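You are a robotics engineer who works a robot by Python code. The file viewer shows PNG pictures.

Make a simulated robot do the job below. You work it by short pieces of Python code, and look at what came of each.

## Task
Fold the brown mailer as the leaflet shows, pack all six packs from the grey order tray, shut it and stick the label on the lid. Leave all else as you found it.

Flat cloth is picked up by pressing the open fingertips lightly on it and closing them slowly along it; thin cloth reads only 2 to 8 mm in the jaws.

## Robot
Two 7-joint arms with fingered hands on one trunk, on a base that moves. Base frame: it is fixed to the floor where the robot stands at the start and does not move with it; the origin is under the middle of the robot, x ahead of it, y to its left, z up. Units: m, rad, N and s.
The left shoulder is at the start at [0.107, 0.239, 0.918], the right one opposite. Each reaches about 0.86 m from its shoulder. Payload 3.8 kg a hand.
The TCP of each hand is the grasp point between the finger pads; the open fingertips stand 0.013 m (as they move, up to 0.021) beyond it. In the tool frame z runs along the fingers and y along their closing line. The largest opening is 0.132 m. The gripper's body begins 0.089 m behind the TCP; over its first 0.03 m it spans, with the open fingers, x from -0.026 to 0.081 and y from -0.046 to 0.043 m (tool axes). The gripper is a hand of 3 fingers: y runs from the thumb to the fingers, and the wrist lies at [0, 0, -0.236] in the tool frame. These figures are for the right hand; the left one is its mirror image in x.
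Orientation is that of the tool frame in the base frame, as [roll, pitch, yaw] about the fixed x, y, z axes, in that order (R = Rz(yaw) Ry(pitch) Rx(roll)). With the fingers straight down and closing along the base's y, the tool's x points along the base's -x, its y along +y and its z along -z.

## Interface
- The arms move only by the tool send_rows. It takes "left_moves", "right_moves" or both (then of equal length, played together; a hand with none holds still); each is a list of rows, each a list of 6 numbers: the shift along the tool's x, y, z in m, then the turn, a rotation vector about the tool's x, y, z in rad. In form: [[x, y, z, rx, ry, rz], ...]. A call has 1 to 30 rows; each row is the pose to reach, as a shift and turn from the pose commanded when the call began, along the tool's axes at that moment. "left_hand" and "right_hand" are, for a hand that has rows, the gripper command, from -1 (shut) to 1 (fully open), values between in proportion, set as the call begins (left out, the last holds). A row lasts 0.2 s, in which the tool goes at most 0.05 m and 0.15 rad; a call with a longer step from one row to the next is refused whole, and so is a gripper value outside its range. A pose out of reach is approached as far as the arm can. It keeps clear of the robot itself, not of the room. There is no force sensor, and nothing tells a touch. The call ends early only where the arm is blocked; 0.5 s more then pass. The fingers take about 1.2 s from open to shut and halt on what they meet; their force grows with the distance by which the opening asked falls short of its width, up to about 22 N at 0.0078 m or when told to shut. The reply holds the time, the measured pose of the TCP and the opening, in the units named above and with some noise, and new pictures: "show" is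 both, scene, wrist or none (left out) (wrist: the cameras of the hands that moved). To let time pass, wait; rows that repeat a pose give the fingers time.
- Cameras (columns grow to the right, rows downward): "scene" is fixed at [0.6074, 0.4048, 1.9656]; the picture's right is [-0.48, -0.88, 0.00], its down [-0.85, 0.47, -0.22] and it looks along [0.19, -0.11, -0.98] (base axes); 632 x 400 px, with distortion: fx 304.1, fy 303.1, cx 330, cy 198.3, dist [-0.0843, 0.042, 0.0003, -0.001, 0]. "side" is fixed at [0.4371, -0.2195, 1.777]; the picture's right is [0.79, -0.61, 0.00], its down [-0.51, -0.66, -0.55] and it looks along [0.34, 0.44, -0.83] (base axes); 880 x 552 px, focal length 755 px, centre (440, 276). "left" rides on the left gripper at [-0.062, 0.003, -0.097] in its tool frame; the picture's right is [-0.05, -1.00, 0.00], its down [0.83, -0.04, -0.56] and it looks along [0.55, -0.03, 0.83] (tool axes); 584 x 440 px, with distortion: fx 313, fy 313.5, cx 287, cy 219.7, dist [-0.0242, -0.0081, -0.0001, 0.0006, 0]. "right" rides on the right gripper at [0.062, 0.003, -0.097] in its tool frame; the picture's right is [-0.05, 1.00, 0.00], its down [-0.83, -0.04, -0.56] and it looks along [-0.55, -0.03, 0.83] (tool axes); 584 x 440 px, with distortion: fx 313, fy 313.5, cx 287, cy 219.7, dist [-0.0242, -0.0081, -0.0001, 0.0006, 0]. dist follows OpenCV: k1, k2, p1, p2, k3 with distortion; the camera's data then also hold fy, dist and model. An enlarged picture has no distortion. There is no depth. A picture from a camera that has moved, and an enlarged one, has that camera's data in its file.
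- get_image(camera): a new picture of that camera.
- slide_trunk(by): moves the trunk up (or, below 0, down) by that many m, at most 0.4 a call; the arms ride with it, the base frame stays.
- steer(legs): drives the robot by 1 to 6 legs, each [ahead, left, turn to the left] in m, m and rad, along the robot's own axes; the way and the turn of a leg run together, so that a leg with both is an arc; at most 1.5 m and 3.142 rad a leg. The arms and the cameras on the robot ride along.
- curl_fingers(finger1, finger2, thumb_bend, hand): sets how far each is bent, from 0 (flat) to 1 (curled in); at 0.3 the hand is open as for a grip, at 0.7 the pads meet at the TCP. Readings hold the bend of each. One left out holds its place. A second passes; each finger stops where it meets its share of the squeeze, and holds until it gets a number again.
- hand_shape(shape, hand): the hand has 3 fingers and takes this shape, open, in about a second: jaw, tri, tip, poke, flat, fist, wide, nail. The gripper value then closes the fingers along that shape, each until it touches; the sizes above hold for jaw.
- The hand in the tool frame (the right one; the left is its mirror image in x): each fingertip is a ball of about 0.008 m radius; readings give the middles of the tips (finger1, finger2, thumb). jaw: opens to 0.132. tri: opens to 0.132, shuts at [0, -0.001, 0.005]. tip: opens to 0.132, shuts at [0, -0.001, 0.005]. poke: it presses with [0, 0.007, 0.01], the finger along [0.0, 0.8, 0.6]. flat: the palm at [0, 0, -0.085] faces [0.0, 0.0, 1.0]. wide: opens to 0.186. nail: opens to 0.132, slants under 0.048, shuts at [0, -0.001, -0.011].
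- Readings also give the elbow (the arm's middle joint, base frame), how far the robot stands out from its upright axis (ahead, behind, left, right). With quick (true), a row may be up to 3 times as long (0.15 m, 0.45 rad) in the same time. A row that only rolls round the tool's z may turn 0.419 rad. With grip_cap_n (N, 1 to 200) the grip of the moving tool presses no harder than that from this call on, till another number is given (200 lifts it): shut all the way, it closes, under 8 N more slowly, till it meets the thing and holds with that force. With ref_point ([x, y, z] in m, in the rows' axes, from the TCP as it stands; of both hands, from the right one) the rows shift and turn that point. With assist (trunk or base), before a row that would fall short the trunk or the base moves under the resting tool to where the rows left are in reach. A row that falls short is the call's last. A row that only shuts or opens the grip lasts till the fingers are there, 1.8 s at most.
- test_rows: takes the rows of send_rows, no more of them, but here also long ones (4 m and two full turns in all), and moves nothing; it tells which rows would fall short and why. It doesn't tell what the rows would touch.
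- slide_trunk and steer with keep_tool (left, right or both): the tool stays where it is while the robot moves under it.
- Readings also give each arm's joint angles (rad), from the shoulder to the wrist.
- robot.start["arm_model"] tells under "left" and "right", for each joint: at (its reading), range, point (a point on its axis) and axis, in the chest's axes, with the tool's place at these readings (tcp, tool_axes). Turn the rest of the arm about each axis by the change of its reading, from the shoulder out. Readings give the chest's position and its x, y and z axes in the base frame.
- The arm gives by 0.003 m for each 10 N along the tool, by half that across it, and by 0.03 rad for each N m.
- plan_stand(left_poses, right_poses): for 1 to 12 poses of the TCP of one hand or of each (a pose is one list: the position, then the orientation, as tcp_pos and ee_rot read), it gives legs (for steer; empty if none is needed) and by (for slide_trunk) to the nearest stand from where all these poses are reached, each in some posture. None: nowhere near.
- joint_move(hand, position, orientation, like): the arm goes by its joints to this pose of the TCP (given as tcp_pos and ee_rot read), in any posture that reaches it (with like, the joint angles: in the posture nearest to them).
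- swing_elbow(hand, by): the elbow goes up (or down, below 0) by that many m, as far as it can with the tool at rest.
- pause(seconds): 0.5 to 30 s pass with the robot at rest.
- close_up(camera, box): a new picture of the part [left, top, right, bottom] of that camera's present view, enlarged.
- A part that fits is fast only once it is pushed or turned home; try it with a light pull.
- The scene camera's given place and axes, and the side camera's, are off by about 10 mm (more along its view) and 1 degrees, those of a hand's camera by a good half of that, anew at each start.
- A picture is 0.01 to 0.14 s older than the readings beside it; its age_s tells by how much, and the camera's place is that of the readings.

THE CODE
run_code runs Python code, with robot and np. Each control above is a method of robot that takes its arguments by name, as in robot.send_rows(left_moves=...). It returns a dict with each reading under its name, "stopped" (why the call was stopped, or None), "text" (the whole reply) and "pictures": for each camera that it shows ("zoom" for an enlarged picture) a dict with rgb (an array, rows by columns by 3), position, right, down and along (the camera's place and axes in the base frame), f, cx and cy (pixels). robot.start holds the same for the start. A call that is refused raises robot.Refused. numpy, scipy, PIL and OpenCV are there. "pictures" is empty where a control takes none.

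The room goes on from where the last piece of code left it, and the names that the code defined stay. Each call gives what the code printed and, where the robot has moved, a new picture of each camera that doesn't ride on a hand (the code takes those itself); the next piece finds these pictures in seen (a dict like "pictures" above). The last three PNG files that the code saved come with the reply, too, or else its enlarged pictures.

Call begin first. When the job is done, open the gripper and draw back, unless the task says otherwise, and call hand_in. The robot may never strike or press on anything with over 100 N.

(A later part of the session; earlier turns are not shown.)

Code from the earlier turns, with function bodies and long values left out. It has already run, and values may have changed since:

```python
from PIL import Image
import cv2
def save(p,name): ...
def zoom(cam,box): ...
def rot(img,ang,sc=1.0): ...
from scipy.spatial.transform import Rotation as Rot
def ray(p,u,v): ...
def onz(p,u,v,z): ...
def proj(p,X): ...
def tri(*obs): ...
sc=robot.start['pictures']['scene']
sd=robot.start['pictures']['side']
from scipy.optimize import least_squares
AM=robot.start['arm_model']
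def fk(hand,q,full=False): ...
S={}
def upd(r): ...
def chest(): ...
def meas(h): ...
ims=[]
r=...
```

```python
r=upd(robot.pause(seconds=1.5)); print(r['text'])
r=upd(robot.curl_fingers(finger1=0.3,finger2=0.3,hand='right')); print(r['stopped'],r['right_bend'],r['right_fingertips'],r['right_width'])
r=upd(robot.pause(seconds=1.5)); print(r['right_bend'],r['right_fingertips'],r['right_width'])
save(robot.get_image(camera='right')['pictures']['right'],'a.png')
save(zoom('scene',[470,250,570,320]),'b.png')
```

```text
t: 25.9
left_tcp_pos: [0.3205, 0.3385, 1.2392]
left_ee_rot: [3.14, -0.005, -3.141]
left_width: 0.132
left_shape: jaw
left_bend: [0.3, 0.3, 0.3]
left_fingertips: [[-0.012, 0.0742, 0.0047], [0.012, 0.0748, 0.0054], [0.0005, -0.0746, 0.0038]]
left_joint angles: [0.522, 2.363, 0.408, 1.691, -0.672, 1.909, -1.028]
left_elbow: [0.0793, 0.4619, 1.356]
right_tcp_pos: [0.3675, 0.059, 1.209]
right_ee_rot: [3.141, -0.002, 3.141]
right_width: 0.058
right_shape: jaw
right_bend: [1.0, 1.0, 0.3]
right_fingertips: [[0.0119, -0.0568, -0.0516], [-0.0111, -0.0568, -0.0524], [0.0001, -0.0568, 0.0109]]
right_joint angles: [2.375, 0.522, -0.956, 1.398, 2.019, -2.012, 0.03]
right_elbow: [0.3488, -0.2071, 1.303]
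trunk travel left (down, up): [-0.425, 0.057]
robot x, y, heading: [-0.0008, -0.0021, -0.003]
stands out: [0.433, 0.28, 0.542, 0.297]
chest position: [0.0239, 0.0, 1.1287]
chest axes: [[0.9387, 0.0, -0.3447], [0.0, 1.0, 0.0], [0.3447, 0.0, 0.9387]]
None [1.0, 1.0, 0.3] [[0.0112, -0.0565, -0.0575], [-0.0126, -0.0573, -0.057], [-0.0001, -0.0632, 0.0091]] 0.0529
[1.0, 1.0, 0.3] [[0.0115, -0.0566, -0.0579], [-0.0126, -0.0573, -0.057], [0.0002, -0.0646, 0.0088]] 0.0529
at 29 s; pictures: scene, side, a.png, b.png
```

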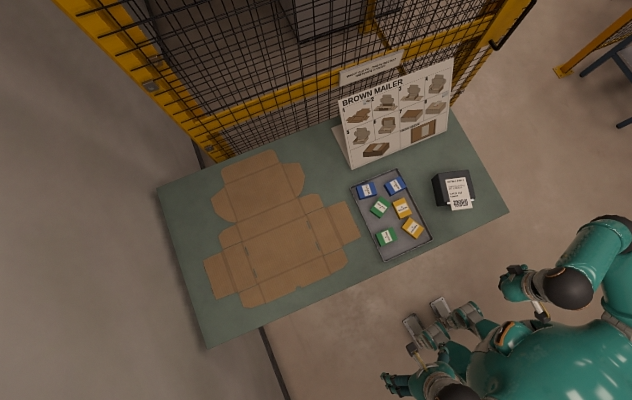

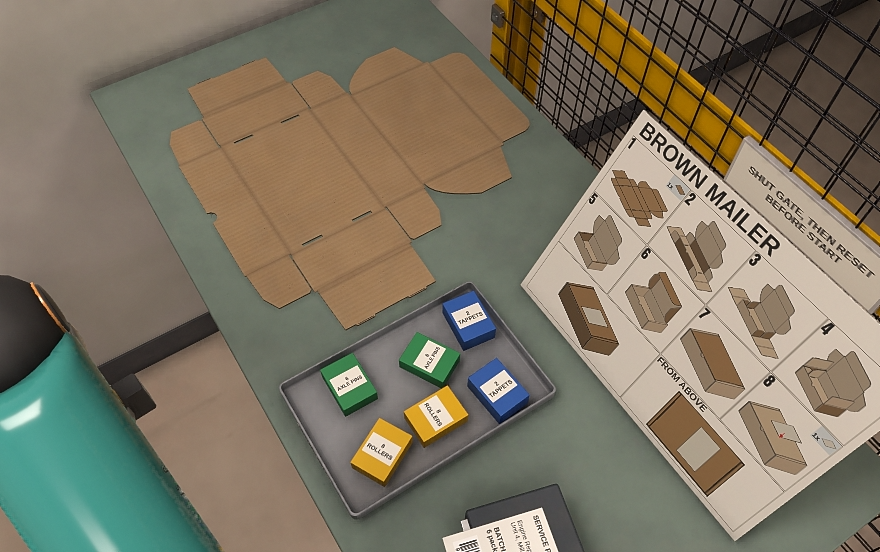

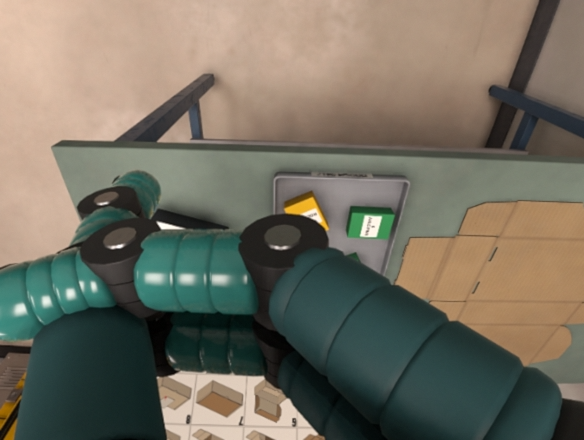

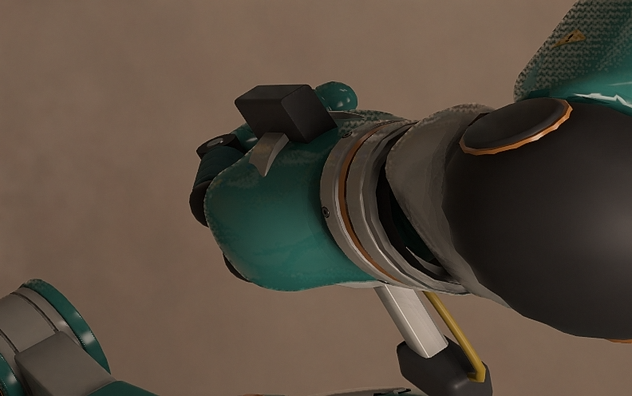

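```python
def fs(r,h='right'): print(r['stopped'],r[h+'_shape'],r[h+'_bend'],r[h+'_fingertips'],r[h+'_width'])
r=upd(robot.curl_fingers(finger1=1,finger2=1,thumb_bend=0,hand='right')); fs(r)
r=upd(robot.pause(seconds=1.5)); fs(r)
a=robot.get_image(camera='right')['pictures']['right']['rgb']
r=upd(robot.hand_shape(shape='fist',hand='right')); fs(r)
r=upd(robot.pause(seconds=1.5)); fs(r)
b=robot.get_image(camera='right')['pictures']['right']['rgb']
Image.fromarray(np.hstack([a,b])).save('a.png')
```

```text
None fingers [1.0, 1.0, 0.3] [[0.0118, -0.0554, -0.063], [-0.0118, -0.0562, -0.0632], [-0.0004, -0.0689, 0.0077]] 0.0567
None fingers [1.0, 1.0, 0.3] [[0.0118, -0.0554, -0.063], [-0.0118, -0.0562, -0.0632], [0.0005, -0.0701, 0.0057]] 0.0572
None fist [1.0, 1.0, 1.0] [[0.0124, -0.0383, -0.0734], [-0.0112, -0.0371, -0.0754], [0.0004, 0.0214, -0.0131]] 0.0001
None fist [1.0, 1.0, 1.0] [[0.0123, -0.0369, -0.0746], [-0.0119, -0.0377, -0.0754], [-0.0003, 0.0211, -0.0141]] 0.0001
at 34 s; pictures: scene, side, a.png
```

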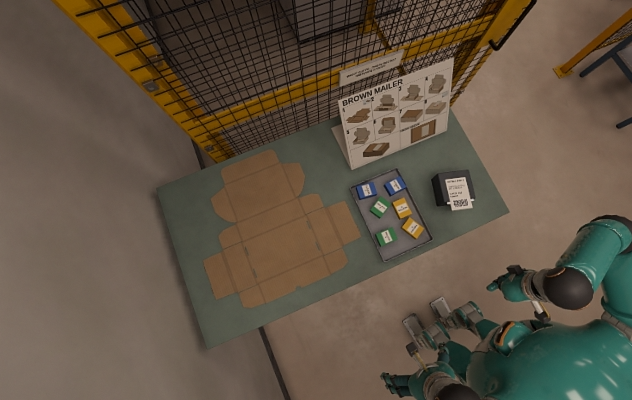

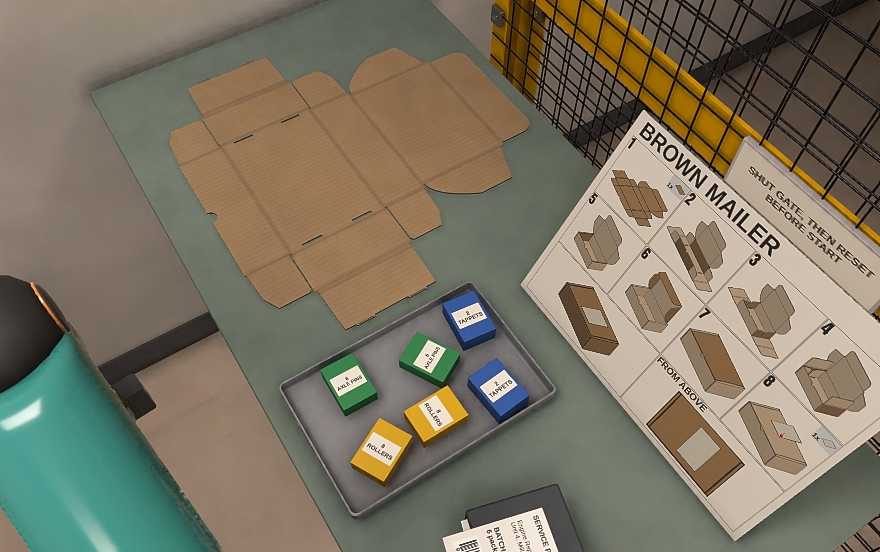

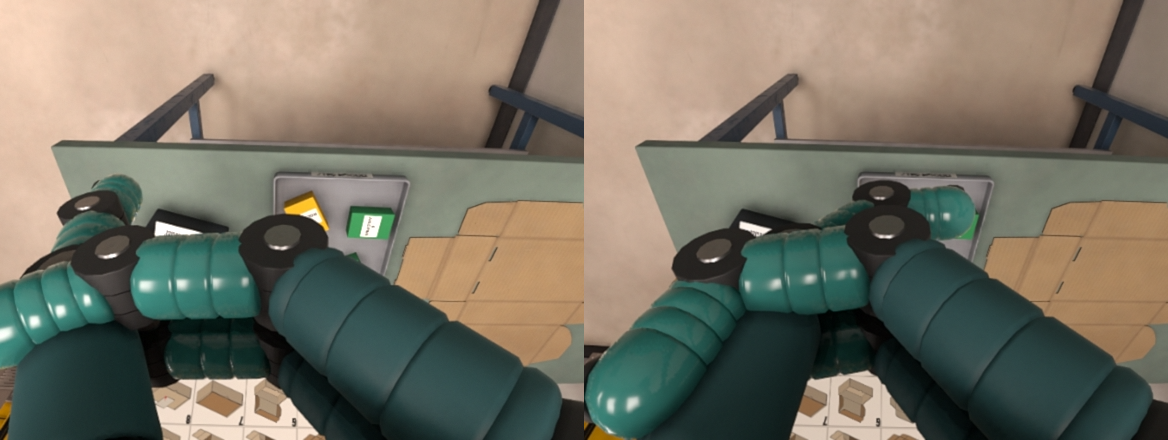

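```python
r=upd(robot.curl_fingers(finger1=0.2,thumb_bend=1.0,hand='right')); fs(r)
r=upd(robot.pause(seconds=1.5)); fs(r)
a=robot.get_image(camera='right')['pictures']['right']['rgb']
r=upd(robot.curl_fingers(finger2=0.2,hand='right')); fs(r)
r=upd(robot.pause(seconds=1.5)); fs(r)
b=robot.get_image(camera='right')['pictures']['right']['rgb']
Image.fromarray(np.hstack([a,b])).save('a.png')
```

```text
None fingers [1.0, 1.0, 1.0] [[0.0113, -0.0469, -0.0613], [-0.0119, -0.0353, -0.079], [-0.0006, 0.0271, -0.0227]] 0.0696
None fingers [1.0, 1.0, 1.0] [[0.0115, -0.0498, -0.0601], [-0.0119, -0.0353, -0.079], [-0.0008, 0.029, -0.0347]] 0.0687
None fingers [1.0, 1.0, 1.0] [[0.0123, -0.0523, -0.0585], [-0.0115, -0.0485, -0.066], [-0.0008, 0.0283, -0.0414]] 0.0676
None fingers [1.0, 1.0, 1.0] [[0.0123, -0.0526, -0.0563], [-0.0122, -0.0512, -0.0619], [-0.0002, 0.0261, -0.0428]] 0.0669
at 40 s; pictures: scene, side, a.png
```

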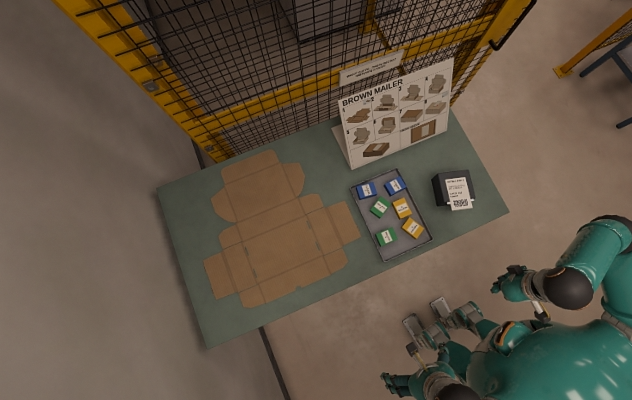

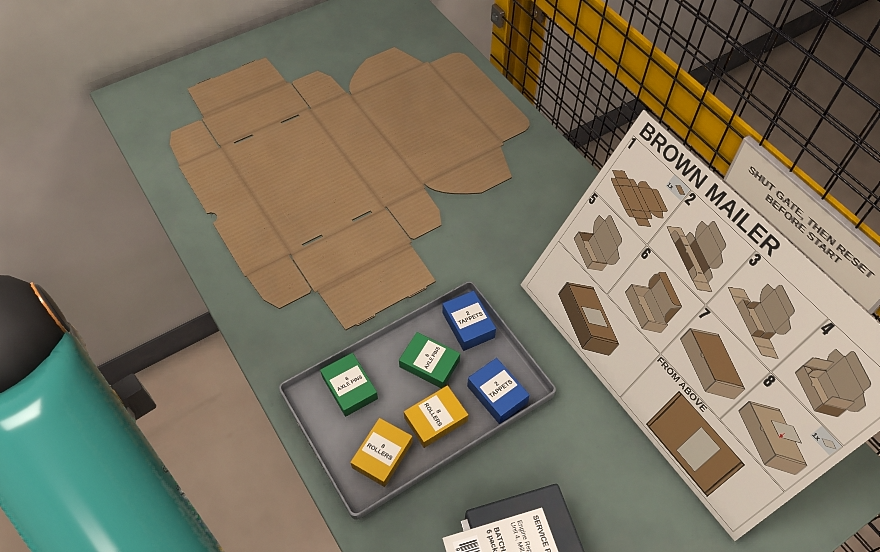

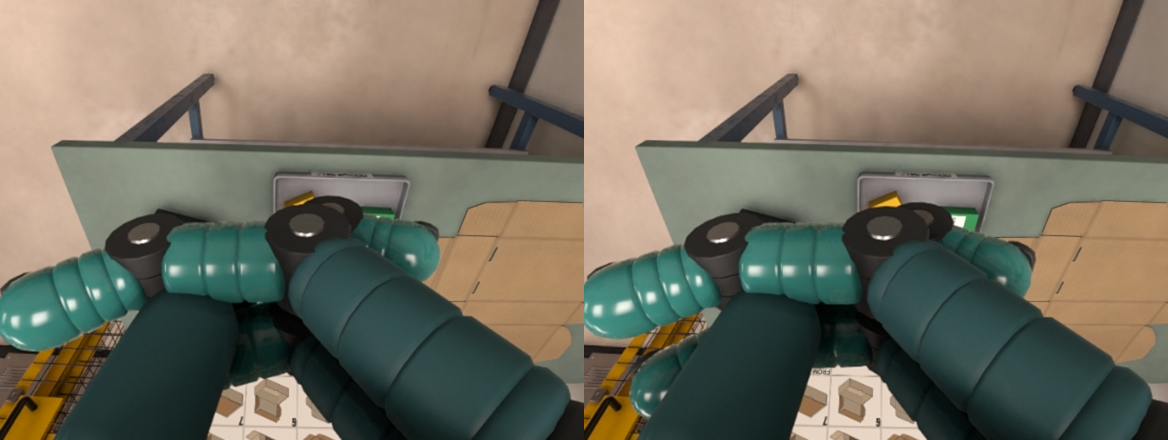

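```python
for i in range(4):
    r=upd(robot.pause(seconds=4)); fs(r)
save(robot.get_image(camera='right')['pictures']['right'],'a.png')
```

```text
None fingers [1.0, 1.0, 1.0] [[0.0117, -0.055, -0.0545], [-0.0118, -0.052, -0.061], [-0.0005, 0.0272, -0.0449]] 0.0687
None fingers [1.0, 1.0, 1.0] [[0.0127, -0.0556, -0.0519], [-0.0117, -0.054, -0.0591], [0.0008, 0.0271, -0.0411]] 0.0692
None fingers [1.0, 1.0, 1.0] [[0.0118, -0.0567, -0.0492], [-0.0117, -0.054, -0.0591], [0.0004, 0.0252, -0.0419]] 0.0688
None fingers [1.0, 1.0, 1.0] [[0.0118, -0.0567, -0.0492], [-0.0117, -0.054, -0.0591], [-0.0002, 0.0262, -0.0441]] 0.0696
at 56 s; pictures: scene, side, a.png
```

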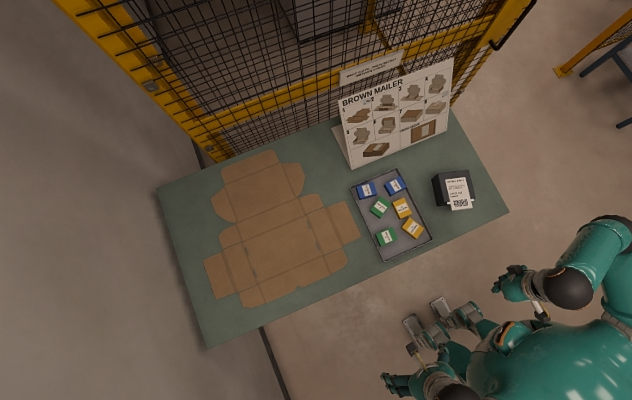

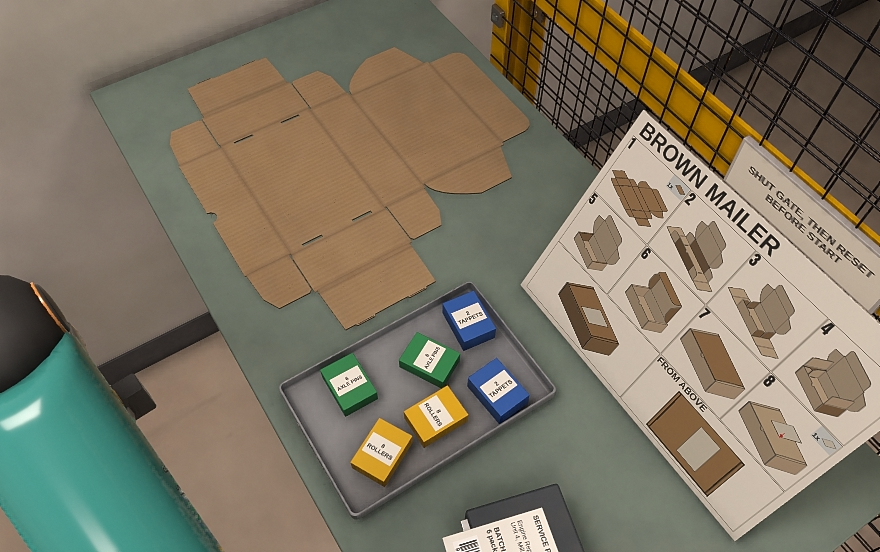

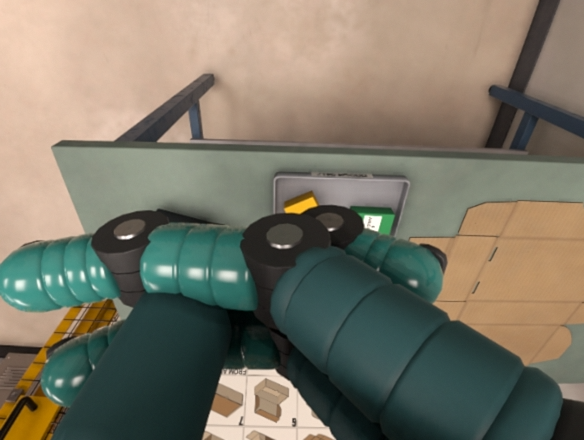

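```python
ims=[]
for s in ['fist','poke','flat']:
    r=upd(robot.hand_shape(shape=s,hand='right')); fs(r)
    r=upd(robot.pause(seconds=3)); fs(r)
    ims.append(robot.get_image(camera='right')['pictures']['right']['rgb'])
Image.fromarray(np.hstack(ims)).save('a.png')
```

```text
None fist [1.0, 1.0, 1.0] [[0.0121, -0.0376, -0.0818], [-0.012, -0.0364, -0.083], [0.0004, 0.0182, -0.0121]] 0.0
None fist [1.0, 1.0, 0.94] [[0.0114, -0.0349, -0.0844], [-0.0112, -0.0335, -0.0866], [-0.0002, 0.0113, -0.0076]] 0.0
None poke [1.0, 1.0, 0.32] [[0.0124, -0.0318, -0.0737], [-0.011, -0.0311, -0.0741], [0.0002, 0.0254, -0.0058]] 0.0
None poke [1.0, 1.0, 0.32] [[0.0121, -0.028, -0.0736], [-0.012, -0.031, -0.0745], [0.0002, 0.0269, -0.0084]] 0.0
None flat [0.84, 0.85, 0.22] [[0.012, -0.0294, -0.0052], [-0.012, -0.0312, -0.0057], [0.0002, 0.0254, -0.001]] 0.1262
None flat [0.8, 0.81, 0.17] [[0.0122, -0.0229, 0.0013], [-0.0118, -0.026, -0.0002], [0.0002, 0.0254, -0.001]] 0.1262
at 68 s; pictures: scene, side, a.png
```

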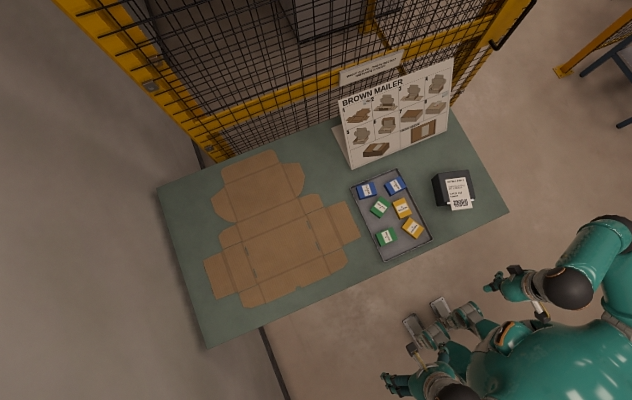

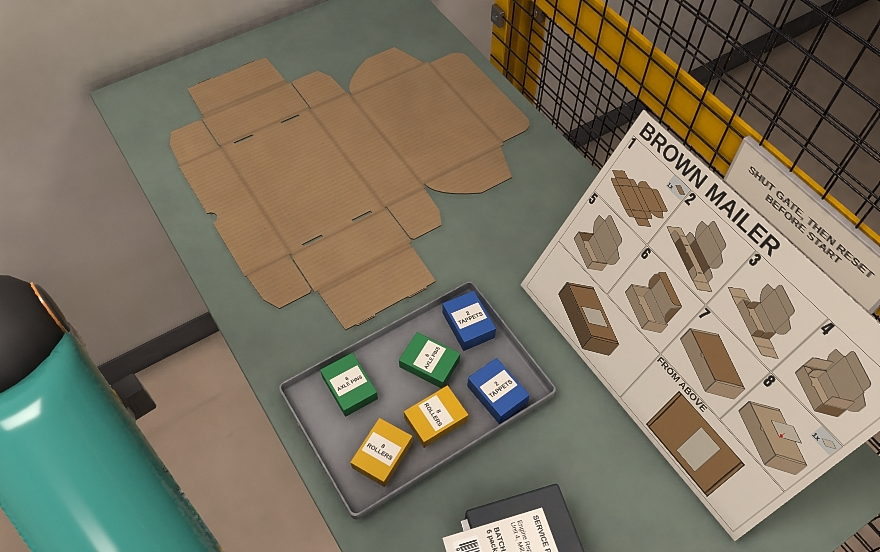

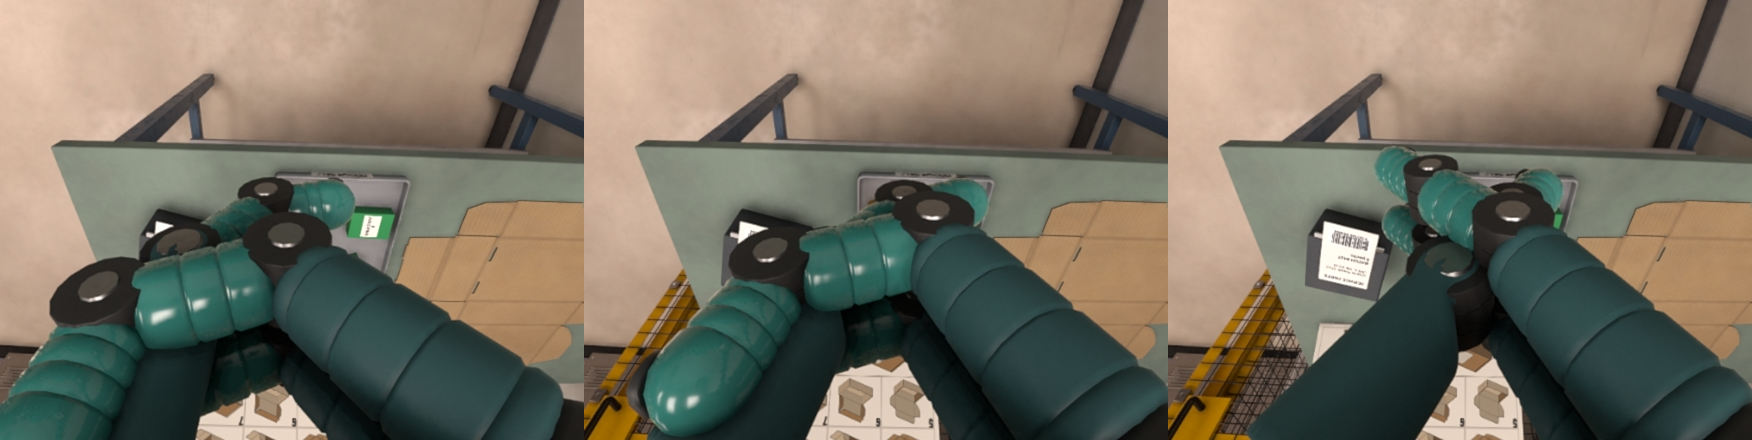

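```python
r=upd(robot.pause(seconds=8)); fs(r)
r=upd(robot.hand_shape(shape='wide',hand='right')); fs(r)
for i in range(3):
    r=upd(robot.pause(seconds=3)); fs(r)
save(robot.get_image(camera='right')['pictures']['right'],'a.png')
```

```text
None flat [0.8, 0.8, 0.18] [[0.0122, -0.0229, 0.0013], [-0.0122, -0.023, 0.0018], [0.0002, 0.0254, -0.001]] 0.1262
None wide [0.77, 0.76, 0.31] [[0.0115, -0.0128, 0.0037], [-0.0118, -0.0121, 0.0058], [-0.0008, 0.0324, -0.0074]] 0.0
None wide [0.02, 0.02, 0.0] [[0.0123, 0.1031, -0.0119], [-0.0119, 0.1022, -0.0119], [0.0004, -0.102, -0.016]] 0.1857
None wide [0.02, 0.02, 0.0] [[0.0118, 0.1015, -0.0128], [-0.0119, 0.1022, -0.0119], [0.0004, -0.102, -0.016]] 0.1857
None wide [0.02, 0.02, 0.0] [[0.0118, 0.1015, -0.0128], [-0.0119, 0.1022, -0.0119], [0.0004, -0.102, -0.016]] 0.1857
at 86 s; pictures: scene, side, a.png
```

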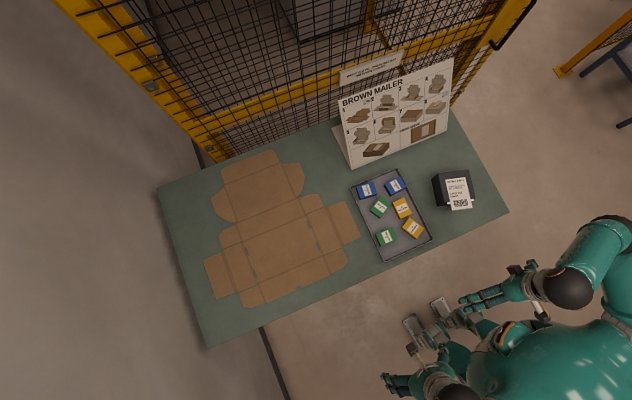

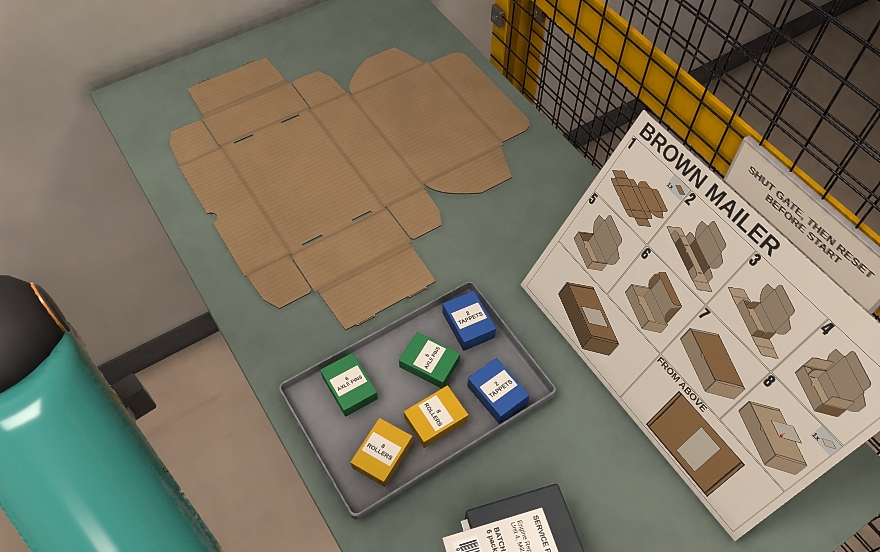

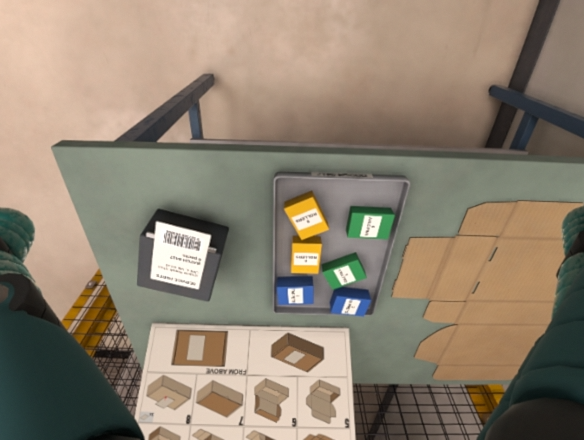

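```python
r=upd(robot.hand_shape(shape='jaw',hand='right')); fs(r)
TH=-0.087; TO=np.array([0.739,0.524,0.882])
TR=Rot.from_euler('z',TH).as_matrix()
def W(p): return TO+TR@np.array(p,float)
def Tt(P): return (np.array(P,float)-TO)@TR
def nrm(v): v=np.array(v,float); return v/np.linalg.norm(v)
def ori(z,y):
    z=nrm(z); y=np.array(y,float); y=nrm(y-z*(y@z)); return np.stack([np.cross(y,z),y,z],1)
def mT(h):
    p,R=meas(h); return Tt(p),TR.T@R
CMD={}
def sync(*hs):
    for h in hs or ('left','right'): CMD[h]=mT(h)
def ik(h,p,R,q0,cC=None,w=0.002,qref=None):
    c,C=cC or chest(); pc=C.T@(W(p)-c); Rc=C.T@TR@R
    lo,hi=np.array(AM[h]['range']).T
    q0=np.clip(q0,lo+1e-3,hi-1e-3); qref=q0 if qref is None else np.array(qref)
    def f(q):
        a,b=fk(h,q); return np.r_[a-pc,0.3*Rot.from_matrix(b@Rc.T).as_rotvec(),w*(q-qref)]
    s=least_squares(f,q0,bounds=(lo,hi),max_nfev=60)
    e=np.linalg.norm(s.fun[:6]); pts=Tt(c+fk(h,s.x,True)[2]@C.T)
    return s.x,e,pts[3]
def interp(a,b,s):
    return a[0]+(b[0]-a[0])*s, a[1]@Rot.from_rotvec(Rot.from_matrix(a[1].T@b[1]).as_rotvec()*s).as_matrix()
def dense(paths,step,rstep):
    hs=list(paths); n=len(paths[hs[0]]); out={h:[] for h in hs}; cur={h:CMD[h] for h in hs}
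    for i in range(n):
        k=1
        for h in hs:
            a=cur[h]; b=paths[h][i]
            k=max(k,int(np.ceil(np.linalg.norm(np.array(b[0])-a[0])/step-1e-6)),int(np.ceil(Rot.from_matrix(a[1].T@b[1]).magnitude()/rstep-1e-6)))
        for h in hs:
            b=(np.array(paths[h][i][0],float),paths[h][i][1])
            out[h]+=[interp(cur[h],b,(j+1)/k) for j in range(k)]; cur[h]=b
    return out
def rows_of(h,ps):
    p0,R0=CMD[h]
    return [list(map(float,np.r_[R0.T@(p-p0),Rot.from_matrix(R0.T@R).as_rotvec()])) for p,R in ps]
def go(L=None,R=None,lh=None,rh=None,step=0.03,rstep=0.12,chunk=30,v=True,**kw):
    paths={}
    if L is not None: paths['left']=L if isinstance(L,list) else [L]
    if R is not None: paths['right']=R if isinstance(R,list) else [R]
    D=dense(paths,step,rstep); n=len(next(iter(D.values())))
    for i in range(0,n,chunk):
        a=dict(kw)
        for h in D: a[h+'_moves']=rows_of(h,D[h][i:i+chunk])
        if i==0:
            if lh is not None: a['left_hand']=lh
            if rh is not None: a['right_hand']=rh
        r=upd(robot.send_rows(**a))
        for h in D: CMD[h]=D[h][i:i+chunk][-1]
        extra=[l for l in r['text'].split('\n') if not l.startswith(('t:','left_','right_','trunk travel','robot x','stands out','chest '))]
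        if r['stopped'] or any(extra):
            print('STOP',r['stopped'],extra)
            if r['stopped']:
                st(); raise RuntimeError('stopped')
        if Tt(S['left_elbow'])[1]>0.29: print('WARN elbow',Tt(S['left_elbow']))
    if v: st(*D)
    return r
def st(*hs):
    for h in hs or('left','right'):
        p,R=mT(h); print(h[0].upper(),'p',p,'err',(p-CMD[h][0])*1000,'rerr',np.round(Rot.from_matrix(R@CMD[h][1].T).as_rotvec(),3),'w',S[h+'_width'],'q',S[h+'_joint angles'],'elb',np.round(Tt(S[h+'_elbow']),2))
sync(); st()
def chest_at(u,v,yaw=0):
    x,y,hd=S['robot x, y, heading']; c,C=chest()
    Rb=Rot.from_euler('z',hd).as_matrix(); cl=Rb.T@(c-[x,y,0]); Cl=Rb.T@C
    Rn=Rot.from_euler('z',TH+yaw).as_matrix(); P=W([u,v,0]);P[2]=0
    return P+Rn@cl,Rn@Cl
cC=chest_at(-0.5,-0.13)
for h,p,z,y in [('left',[0,0.03,0],[0,0,-1],[1,0,0]),('left',[0,0.03,0],[0.5,0,-1],[1,0,0]),('left',[0,0.26,0],[0,0,-1],[0,-1,0]),('left',[0,0.26,0],[0.5,0,-1],[0,-1,0]),('left',[-0.15,0.0,0],[0,0,-1],[1,0,0]),
   ('right',[0,-0.03,0],[0,0,-1],[1,0,0]),('right',[0,-0.03,0],[0.5,0.3,-1],[1,0,0]),('right',[0.12,-0.2,0],[0,0.5,-1],[0,1,0]),('right',[-0.15,0,0],[0.5,0.,-1],[1,0,0]),('right',[0,-0.27,0],[0,0.5,-1],[0,1,0])]:
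    for q0 in ([1,0.6,0,1.2,0,1.5,0],[1,0.6,0,1.2,0,-1.5,0],[1,0.6,0,1.2,2,-1.5,0],[1,0.6,0,1.2,-2,1.5,0]):
        q,e,el=ik(h,p,ori(z,y),np.array(q0,float),cC)
        if e<0.002: print(h,p,z,np.round(q,2),round(e,4),np.round(el,2))
```

```text
None jaw [0.28, 0.29, 0.19] [[0.0117, 0.0755, 0.0037], [-0.0115, 0.0758, 0.0045], [-0.0003, -0.077, 0.0045]] 0.132
L p [-0.4008 -0.2212  0.3572] err [0. 0. 0.] rerr [0. 0. 0.] w 0.132 q [0.522, 2.363, 0.408, 1.691, -0.672, 1.909, -1.028] elb [-0.65 -0.12  0.47]
R p [-0.3297 -0.4955  0.327 ] err [0. 0. 0.] rerr [0. 0. 0.] w 0.132 q [2.375, 0.522, -0.956, 1.398, 2.019, -2.012, 0.03] elb [-0.33 -0.76  0.42]
left [0, 0.03, 0] [0, 0, -1] [ 1.47  0.93 -0.92  1.77 -1.73  1.74 -2.05] 0.0 [-0.16  0.28  0.19]
left [0, 0.03, 0] [0, 0, -1] [ 1.27  0.74 -0.58  1.76  1.18 -2.01  1.01] 0.0001 [-0.17  0.25  0.12]
left [0, 0.03, 0] [0, 0, -1] [ 1.27  0.74 -0.58  1.76  1.18 -2.01  1.01] 0.0 [-0.17  0.25  0.12]
left [0, 0.03, 0] [0, 0, -1] [ 1.31  0.79 -0.66  1.76 -1.91  1.94 -2.1 ] 0.0 [-0.17  0.26  0.14]
left [0, 0.03, 0] [0.5, 0, -1] [ 1.19  0.93 -0.74  2.18  0.86 -1.74  1.23] 0.0001 [-0.2   0.3   0.13]
left [0, 0.03, 0] [0.5, 0, -1] [ 0.98  0.61 -0.4   2.16  0.59 -2.01  0.91] 0.0001 [-0.22  0.24  0.04]
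left [0, 0.03, 0] [0.5, 0, -1] [ 1.01  0.69 -0.47  2.17  0.66 -1.96  0.99] 0.0 [-0.22  0.26  0.05]
left [0, 0.26, 0] [0, 0, -1] [ 1.05  1.28 -0.49  1.66 -1.74  1.75  2.1 ] 0.0001 [-0.27  0.38  0.19]
left [0, 0.26, 0] [0, 0, -1] [ 0.93  1.05 -0.16  1.66  1.15 -2.01 -1.13] 0.0 [-0.26  0.35  0.12]
left [0, 0.26, 0] [0, 0, -1] [ 1.01  1.23 -0.41  1.66  1.35 -1.81 -1.05] 0.0 [-0.27  0.38  0.17]
left [0, 0.26, 0] [0, 0, -1] [ 0.93  1.04 -0.16  1.66 -2.    2.01  2.02] 0.0001 [-0.26  0.35  0.12]
left [0, 0.26, 0] [0.5, 0, -1] [-0.49  2.26  0.41  1.98 -1.7   0.54  2.51] 0.0002 [-0.32  0.36  0.39]
left [0, 0.26, 0] [0.5, 0, -1] [ 0.56  0.97  0.15  2.06  0.9  -1.72 -1.13] 0.0 [-0.34  0.37  0.06]
left [0, 0.26, 0] [0.5, 0, -1] [ 0.55  1.34 -0.1   2.06  1.11 -1.38 -0.91] 0.0 [-0.36  0.42  0.16]
left [0, 0.26, 0] [0.5, 0, -1] [ 0.67  0.58  0.37  2.06 -2.56  2.01  1.69] 0.0001 [-0.31  0.28 -0.01]
left [-0.15, 0.0, 0] [0, 0, -1] [ 1.3   0.9  -0.82  2.31 -1.72  1.88 -1.57] 0.0 [-0.18  0.28  0.15]
left [-0.15, 0.0, 0] [0, 0, -1] [ 1.21  0.81 -0.7   2.31  1.37 -2.01  1.55] 0.0001 [-0.18  0.27  0.12]
left [-0.15, 0.0, 0] [0, 0, -1] [ 1.21  0.81 -0.7   2.31  1.37 -2.01  1.55] 0.0001 [-0.18  0.27  0.12]
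left [-0.15, 0.0, 0] [0, 0, -1] [ 1.21  0.81 -0.7   2.31 -1.77  2.01 -1.59] 0.0 [-0.18  0.27  0.12]
right [0, -0.03, 0] [0, 0, -1] [ 1.86  0.31 -1.25  1.21 -1.65  1.58 -1.85] 0.0 [-0.11 -0.31  0.24]
right [0, -0.03, 0] [0, 0, -1] [ 1.54  0.05 -0.61  1.2   0.8  -2.01  1.1 ] 0.0001 [-0.15 -0.27  0.13]
right [0, -0.03, 0] [0, 0, -1] [ 1.62  0.15 -0.8   1.2   1.03 -1.89  1.19] 0.0 [-0.13 -0.29  0.16]
right [0, -0.03, 0] [0, 0, -1] [ 1.65  0.18 -0.86  1.21 -2.05  1.86 -1.93] 0.0 [-0.13 -0.29  0.17]
right [0, -0.03, 0] [0.5, 0.3, -1] [ 0.95 -0.4  -0.21  1.78 -0.24 -1.87  0.56] 0.0001 [-0.3 -0.2  0. ]
right [0, -0.03, 0] [0.5, 0.3, -1] [ 0.98 -0.3  -0.29  1.78 -0.12 -1.89  0.67] 0.0 [-0.28 -0.22  0.  ]
right [0, -0.03, 0] [0.5, 0.3, -1] [ 1.23  0.18 -0.69  1.8   0.47 -1.79  1.26] 0.0001 [-0.18 -0.33  0.05]
right [0, -0.03, 0] [0.5, 0.3, -1] [ 1.52  0.44 -1.04  1.81 -2.34  1.53 -1.53] 0.0 [-0.13 -0.38  0.14]
right [0.12, -0.2, 0] [0, 0.5, -1] [ 1.56  0.74 -0.94  1.14 -1.48  1.38  2.23] 0.0001 [-0.13 -0.47  0.19]
right [0.12, -0.2, 0] [0, 0.5, -1] [ 1.34  0.28 -0.01  1.12  0.79 -1.89 -1.1 ] 0.0 [-0.15 -0.37  0.09]
right [0.12, -0.2, 0] [0, 0.5, -1] [ 1.43  0.6  -0.59  1.13  1.37 -1.58 -0.93] 0.0 [-0.14 -0.45  0.15]
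right [0.12, -0.2, 0] [0, 0.5, -1] [ 1.34  0.22  0.1   1.12 -2.48  1.94  1.99] 0.0 [-0.15 -0.36  0.09]
right [-0.15, 0, 0] [0.5, 0.0, -1] [ 1.64  0.1  -1.2   1.92  0.85 -2.01  1.93] 0.0001 [-0.14 -0.27  0.15]
right [-0.15, 0, 0] [0.5, 0.0, -1] [ 1.64  0.1  -1.2   1.92  0.85 -2.01  1.93] 0.0001 [-0.14 -0.27  0.15]
right [0, -0.27, 0] [0, 0.5, -1] [ 1.14  0.98 -0.57  1.78 -1.6   1.51  2.46] 0.0001 [-0.21 -0.57  0.13]
right [0, -0.27, 0] [0, 0.5, -1] [ 0.99  0.53 -0.06  1.77  1.13 -2.01 -0.8 ] 0.0 [-0.22 -0.48  0.03]
right [0, -0.27, 0] [0, 0.5, -1] [ 1.07  0.85 -0.4   1.78  1.43 -1.66 -0.7 ] 0.0 [-0.21 -0.55  0.1 ]
right [0, -0.27, 0] [0, 0.5, -1] [ 0.99  0.52 -0.06  1.77 -2.01  2.01  2.34] 0.0001 [-0.22 -0.48  0.03]
at 87 s; pictures: scene, side
```

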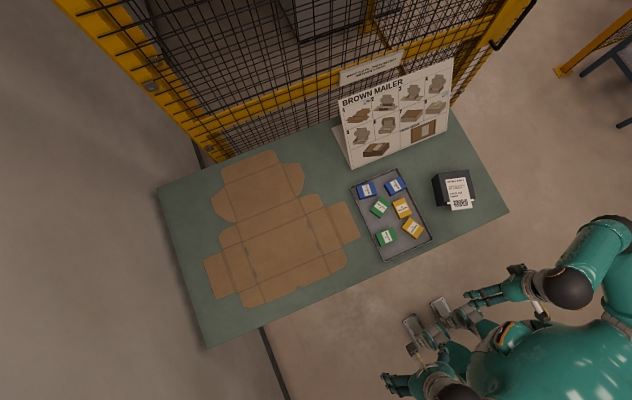

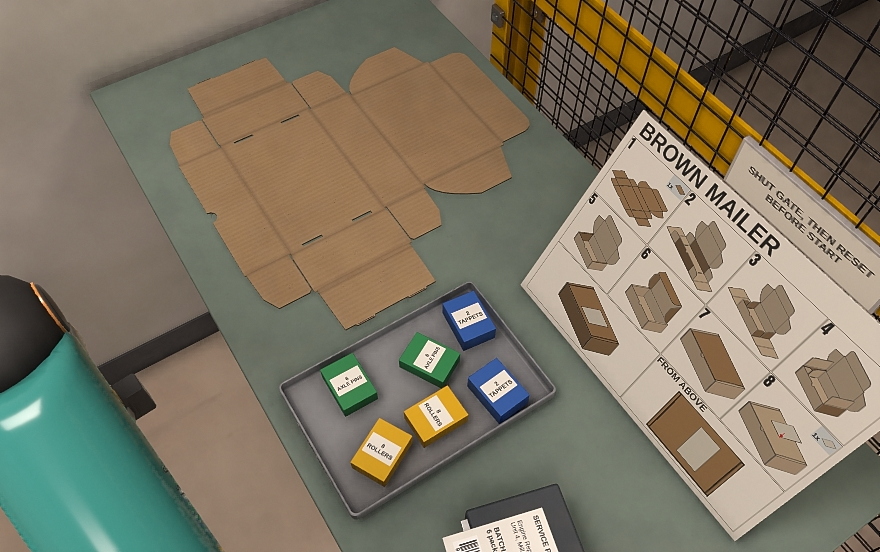

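```python
def jm(h,p,R,like=None):
    a=dict(hand=h,position=list(map(float,W(p))),orientation=list(map(float,Rot.from_matrix(TR@R).as_euler('xyz'))))
    if like is not None: a['like']=list(map(float,like))
    r=upd(robot.joint_move(**a)); 
    if r['stopped']: print('STOP',r['stopped']); sync(h)
    else: CMD[h]=(np.array(p,float),R)
    st(h); return r
print(Tt([0,0,0]))
pr=[-0.25,-0.74,0.25]; Rr=ori([0.75,0.2,-0.65],[1,0,0.5])
q,e,el=ik('right',pr,Rr,np.array([1,0.4,-0.4,1.9,0.5,-1.5,0.8]));print(q,e,el)
pl=[-0.25,-0.44,0.25]; Rl=ori([0.75,-0.2,-0.65],[1,0,0.5])
q2,e,el=ik('left',pl,Rl,np.array([1,0.4,-0.4,1.9,0.5,-1.5,0.8]));print(q2,e,el)
jm('right',pr,Rr,q)
jm('left',pl,Rl,q2)
print(S['stands out'])
```

```text
[-0.6907 -0.5862 -0.882 ]
[ 1.4299  1.1152 -0.14    2.5133  1.2983 -2.0071  1.4295] 0.009760443454602214 [-0.3495 -1.0181  0.2327]
[ 1.5211  0.8631 -0.3064  2.4378  1.1152 -2.0071  1.3398] 4.181038135396626e-05 [-0.3748 -0.1671  0.2128]
Traceback (most recent call last):
  File "code17", line 14, in <module>
    jm('right',pr,Rr,q)
    ~~^^^^^^^^^^^^^^^^^
  File "code17", line 5, in jm
    r=upd(robot.joint_move(**a));
          ~~~~~~~~~~~~~~~~^^^^^
Refused: it found no way there; nothing moved
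at 87 s; pictures: scene, side
```

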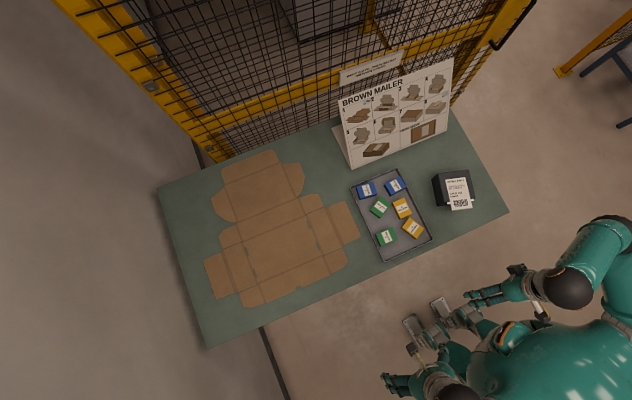

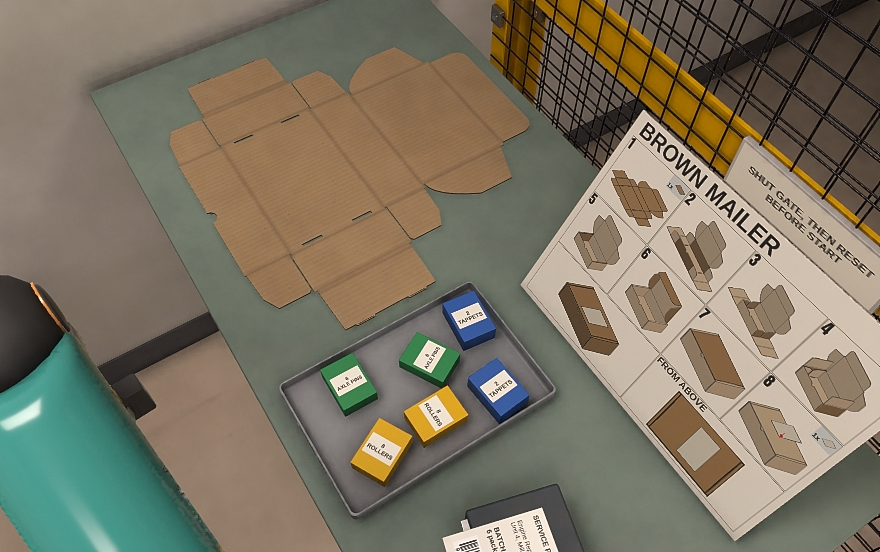

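```python
def fkT(h,q):
    c,C=chest(); p,R,pts=fk(h,q,True); return Tt(c+C@p),TR.T@C@R,Tt(c+C@pts[3])
for q in ([1.3,0.5,-0.6,1.8,0.9,-1.5,0.8],[1.4,0.6,-0.5,1.7,1.0,-1.6,0.3],[1.5,0.6,-0.5,1.6,1.1,-1.6,0.3],[1.5,0.5,-0.4,1.5,0.9,-1.6,0.3]):
    for h in('left','right'):
        p,R,el=fkT(h,q); print(h,p,'z',R[:,2],'y',R[:,1],el)
```

```text
left [-0.1366 -0.5809  0.051 ] z [ 0.4169 -0.4348 -0.7982] y [ 0.8433 -0.1428  0.5181] [-0.3728 -0.2551  0.0958]
right [-0.1441 -0.4957  0.0511] z [ 0.3351  0.5002 -0.7984] y [0.8059 0.2867 0.5179] [-0.3203 -0.8574  0.0958]
left [-0.0972 -0.5117  0.1049] z [ 0.4398 -0.3582 -0.8236] y [ 0.668  -0.4826  0.5665] [-0.3609 -0.2322  0.1385]
right [-0.0934 -0.557   0.105 ] z [ 0.3709  0.4288 -0.8237] y [0.5744 0.591  0.5664] [-0.3046 -0.8779  0.1384]
left [-0.0881 -0.5226  0.1399] z [ 0.4056 -0.4008 -0.8215] y [ 0.684  -0.4632  0.5635] [-0.3477 -0.2409  0.1679]
right [-0.0862 -0.5447  0.14  ] z [ 0.3298  0.4649 -0.8216] y [0.5936 0.5746 0.5634] [-0.2932 -0.867   0.1678]
left [-0.0445 -0.5159  0.1522] z [ 0.5084 -0.3633 -0.7807] y [ 0.7042 -0.3465  0.6197] [-0.3422 -0.2685  0.1585]
right [-0.0421 -0.5438  0.1523] z [ 0.4376  0.4458 -0.7808] y [0.6337 0.4632 0.6196] [-0.2925 -0.8389  0.1584]
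at 87 s; pictures: none, as the robot has not moved
```

```python
qn=np.array([1.5,0.5,-0.4,1.6,0.9,-1.6,0.3])
pr=[-0.12,-0.70,0.25]; Rr=ori([0.6,0.3,-0.75],[0.3,1,0.5])
q,e,el=ik('right',pr,Rr,qn);print(q,e,el)
pl=[-0.12,-0.38,0.25]; Rl=ori([0.6,-0.3,-0.75],[0.3,-1,0.5])
q2,e,el=ik('left',pl,Rl,qn);print(q2,e,el)
jm('right',pr,Rr,q)
try: jm('left',pl,Rl,q2)
except Exception as ex: print(ex)
print(S['stands out'])
```

```text
[ 1.4642  0.9179 -0.2529  1.9909  1.1217 -1.8556 -0.0898] 1.244877515685853e-05 [-0.3181 -0.9654  0.2067]
[ 1.4637  0.891  -0.2337  1.8399  1.1733 -1.7644 -0.3422] 1.5145557050897016e-05 [-0.3854 -0.1543  0.2029]
R p [-0.1194 -0.7008  0.2491] err [ 0.6432 -0.8215 -0.9   ] rerr [ 0.004 -0.002  0.002] w 0.1321 q [1.583, 1.168, -0.545, 1.997, 1.299, -1.571, 0.01] elb [-0.35 -1.01  0.27]
L p [-0.1201 -0.3797  0.2504] err [-0.0646  0.3316  0.4   ] rerr [ 0.003 -0.001 -0.001] w 0.132 q [1.63, 1.178, -0.611, 1.845, 1.408, -1.442, -0.251] elb [-0.42 -0.11  0.27]
[0.62, 0.28, 0.529, 0.529]
at 96 s; pictures: scene, side
```

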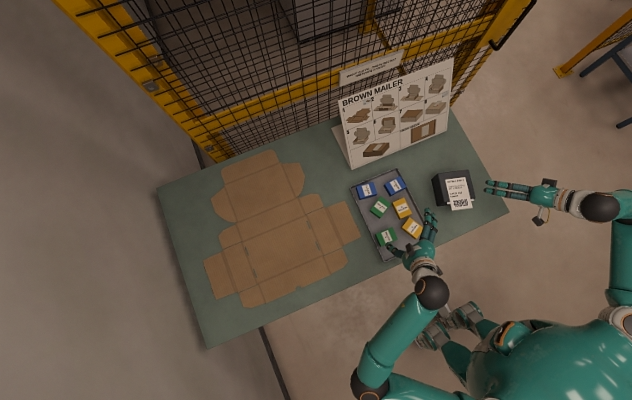

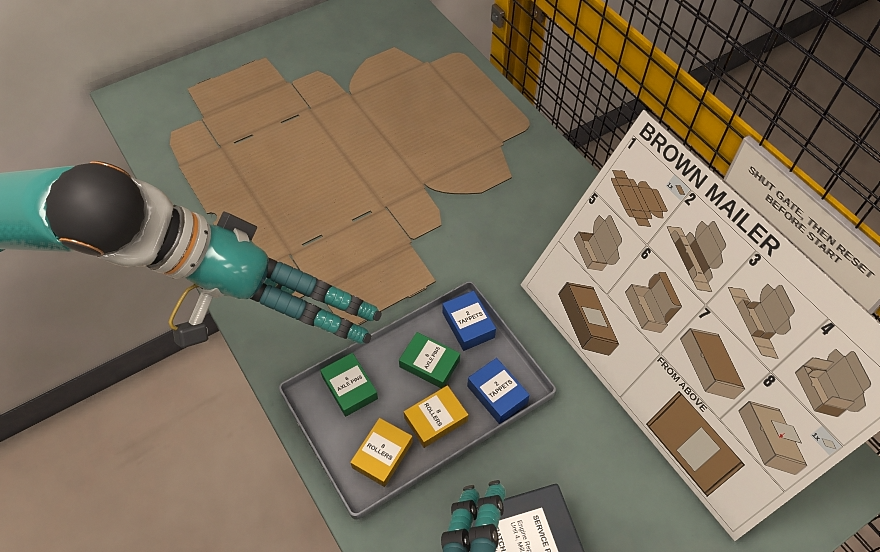

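```python
def zoomat(cam,PT,half,aspect=None):
    p=robot.start['pictures'][cam] if cam in('side','scene') else robot.get_image(camera=cam)['pictures'][cam]
    P=W(PT); u,v=proj(p,P)[0]; d=(P-p['position'])@p['along']; hh=half*p['f']/d
    H,Wd=p['rgb'].shape[:2]; hw=hh*Wd/H
    hw=min(hw,Wd/2); hh=min(hh,H/2)
    u=np.clip(u,hw,Wd-hw); v=np.clip(v,hh,H-hh)
    return zoom(cam,[int(u-hw),int(v-hh),int(u+hw),int(v+hh)])
pl=np.array([-0.05,-0.36,0.25])
view=nrm(pl-Tt(sd['position'])); print(view)
z=nrm([0.75,-0.5,0]); z=nrm(z-view*(z@view)); y=np.cross(z,view); print(z,y)
Rl=ori(z,y); print(Rl, ik('left',pl,Rl,np.array(S['left_joint angles'])))
Rl2=ori(z,-y); print(ik('left',pl,Rl2,np.array(S['left_joint angles'])))
```

```text
[ 0.2371  0.5184 -0.8216]
[ 0.8569 -0.51   -0.0744] [0.4576 0.6864 0.5651]
[[ 0.2371  0.4576  0.8569]
 [ 0.5184  0.6864 -0.51  ]
 [-0.8216  0.5651 -0.0744]] (array([ 0.991 ,  0.6003,  0.1192,  1.8898,  0.9631, -0.9987,  0.8518]), np.float64(4.005516773181352e-05), array([-0.4446, -0.1857,  0.0448]))
(array([ 1.3511,  1.3959, -0.8593,  1.9104,  0.5941, -0.2536, -1.1702]), np.float64(3.895859656687071e-05), array([-0.49  , -0.0586,  0.2484]))
at 96 s; pictures: none, as the robot has not moved
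```

```python
go(L=(pl,Rl),lh=-0.6)
r=upd(robot.pause(seconds=1)); fs(r,'left')
z1=zoomat('side',pl-Rl[:,2]*0.1,0.13); save(z1,'a.png')
r=upd(robot.hand_shape(shape='nail',hand='left')); fs(r,'left')
for g in [0,-0.3,-0.5,-0.7,-1]:
    r=go(L=[CMD['left']]*3,lh=g,v=False); r=upd(robot.pause(seconds=0.8)); print(g,end=' ');fs(r,'left')
    if g==-0.5: z2=zoomat('side',pl-Rl[:,2]*0.04,0.065); save(z2,'b.png')
z3=zoomat('side',pl-Rl[:,2]*0.04,0.065); save(z3,'c.png')
```

```text
STOP None ["left joints allow a turn about the tool's z of: [6.283, -4.189]"]
L p [-0.0488 -0.3603  0.2495] err [ 1.2222 -0.301  -0.5   ] rerr [-0.003 -0.002  0.001] w 0.0256 q [0.995, 0.939, -0.159, 1.887, 1.028, -0.684, 1.112] elb [-0.47 -0.11  0.11]
None jaw [0.62, 0.62, 0.62] [[-0.0118, 0.0212, 0.0059], [0.0123, 0.0208, 0.0061], [0.0, -0.0216, 0.0038]] 0.0256
None nail [0.31, 0.31, 0.32] [[-0.0126, 0.072, 0.0053], [0.0117, 0.0724, 0.006], [0.0001, -0.0737, 0.0057]] 0.1314
STOP None ["left joints allow a turn about the tool's z of: [6.283, -4.189]"]
0 None nail [0.51, 0.51, 0.44] [[-0.0123, 0.041, 0.0007], [0.0115, 0.0412, 0.0011], [-0.0004, -0.0416, 0.001]] 0.0659
STOP None ["left joints allow a turn about the tool's z of: [6.283, -4.189]"]
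-0.3 None nail [0.6, 0.6, 0.42] [[-0.0126, 0.0317, -0.0116], [0.0124, 0.0305, -0.0108], [0.0004, -0.0318, -0.0119]] 0.0443
STOP None ["left joints allow a turn about the tool's z of: [6.283, -4.189]"]
-0.5 None nail [0.65, 0.65, 0.49] [[-0.012, 0.0239, -0.0112], [0.0121, 0.0236, -0.0099], [-0.0004, -0.026, -0.0121]] 0.0319
STOP None ["left joints allow a turn about the tool's z of: [6.283, -4.189]"]
-0.7 None nail [0.7, 0.7, 0.53] [[-0.012, 0.0172, -0.0108], [0.0124, 0.017, -0.0106], [0.0001, -0.0187, -0.0124]] 0.0186
STOP None ["left joints allow a turn about the tool's z of: [6.283, -4.189]"]
-1 None nail [0.77, 0.77, 0.88] [[-0.0113, 0.002, -0.0119], [0.0121, 0.0022, -0.0114], [0.0004, -0.0042, -0.0126]] 0.0
at 113 s; pictures: scene, side, a.png, b.png, c.png
```

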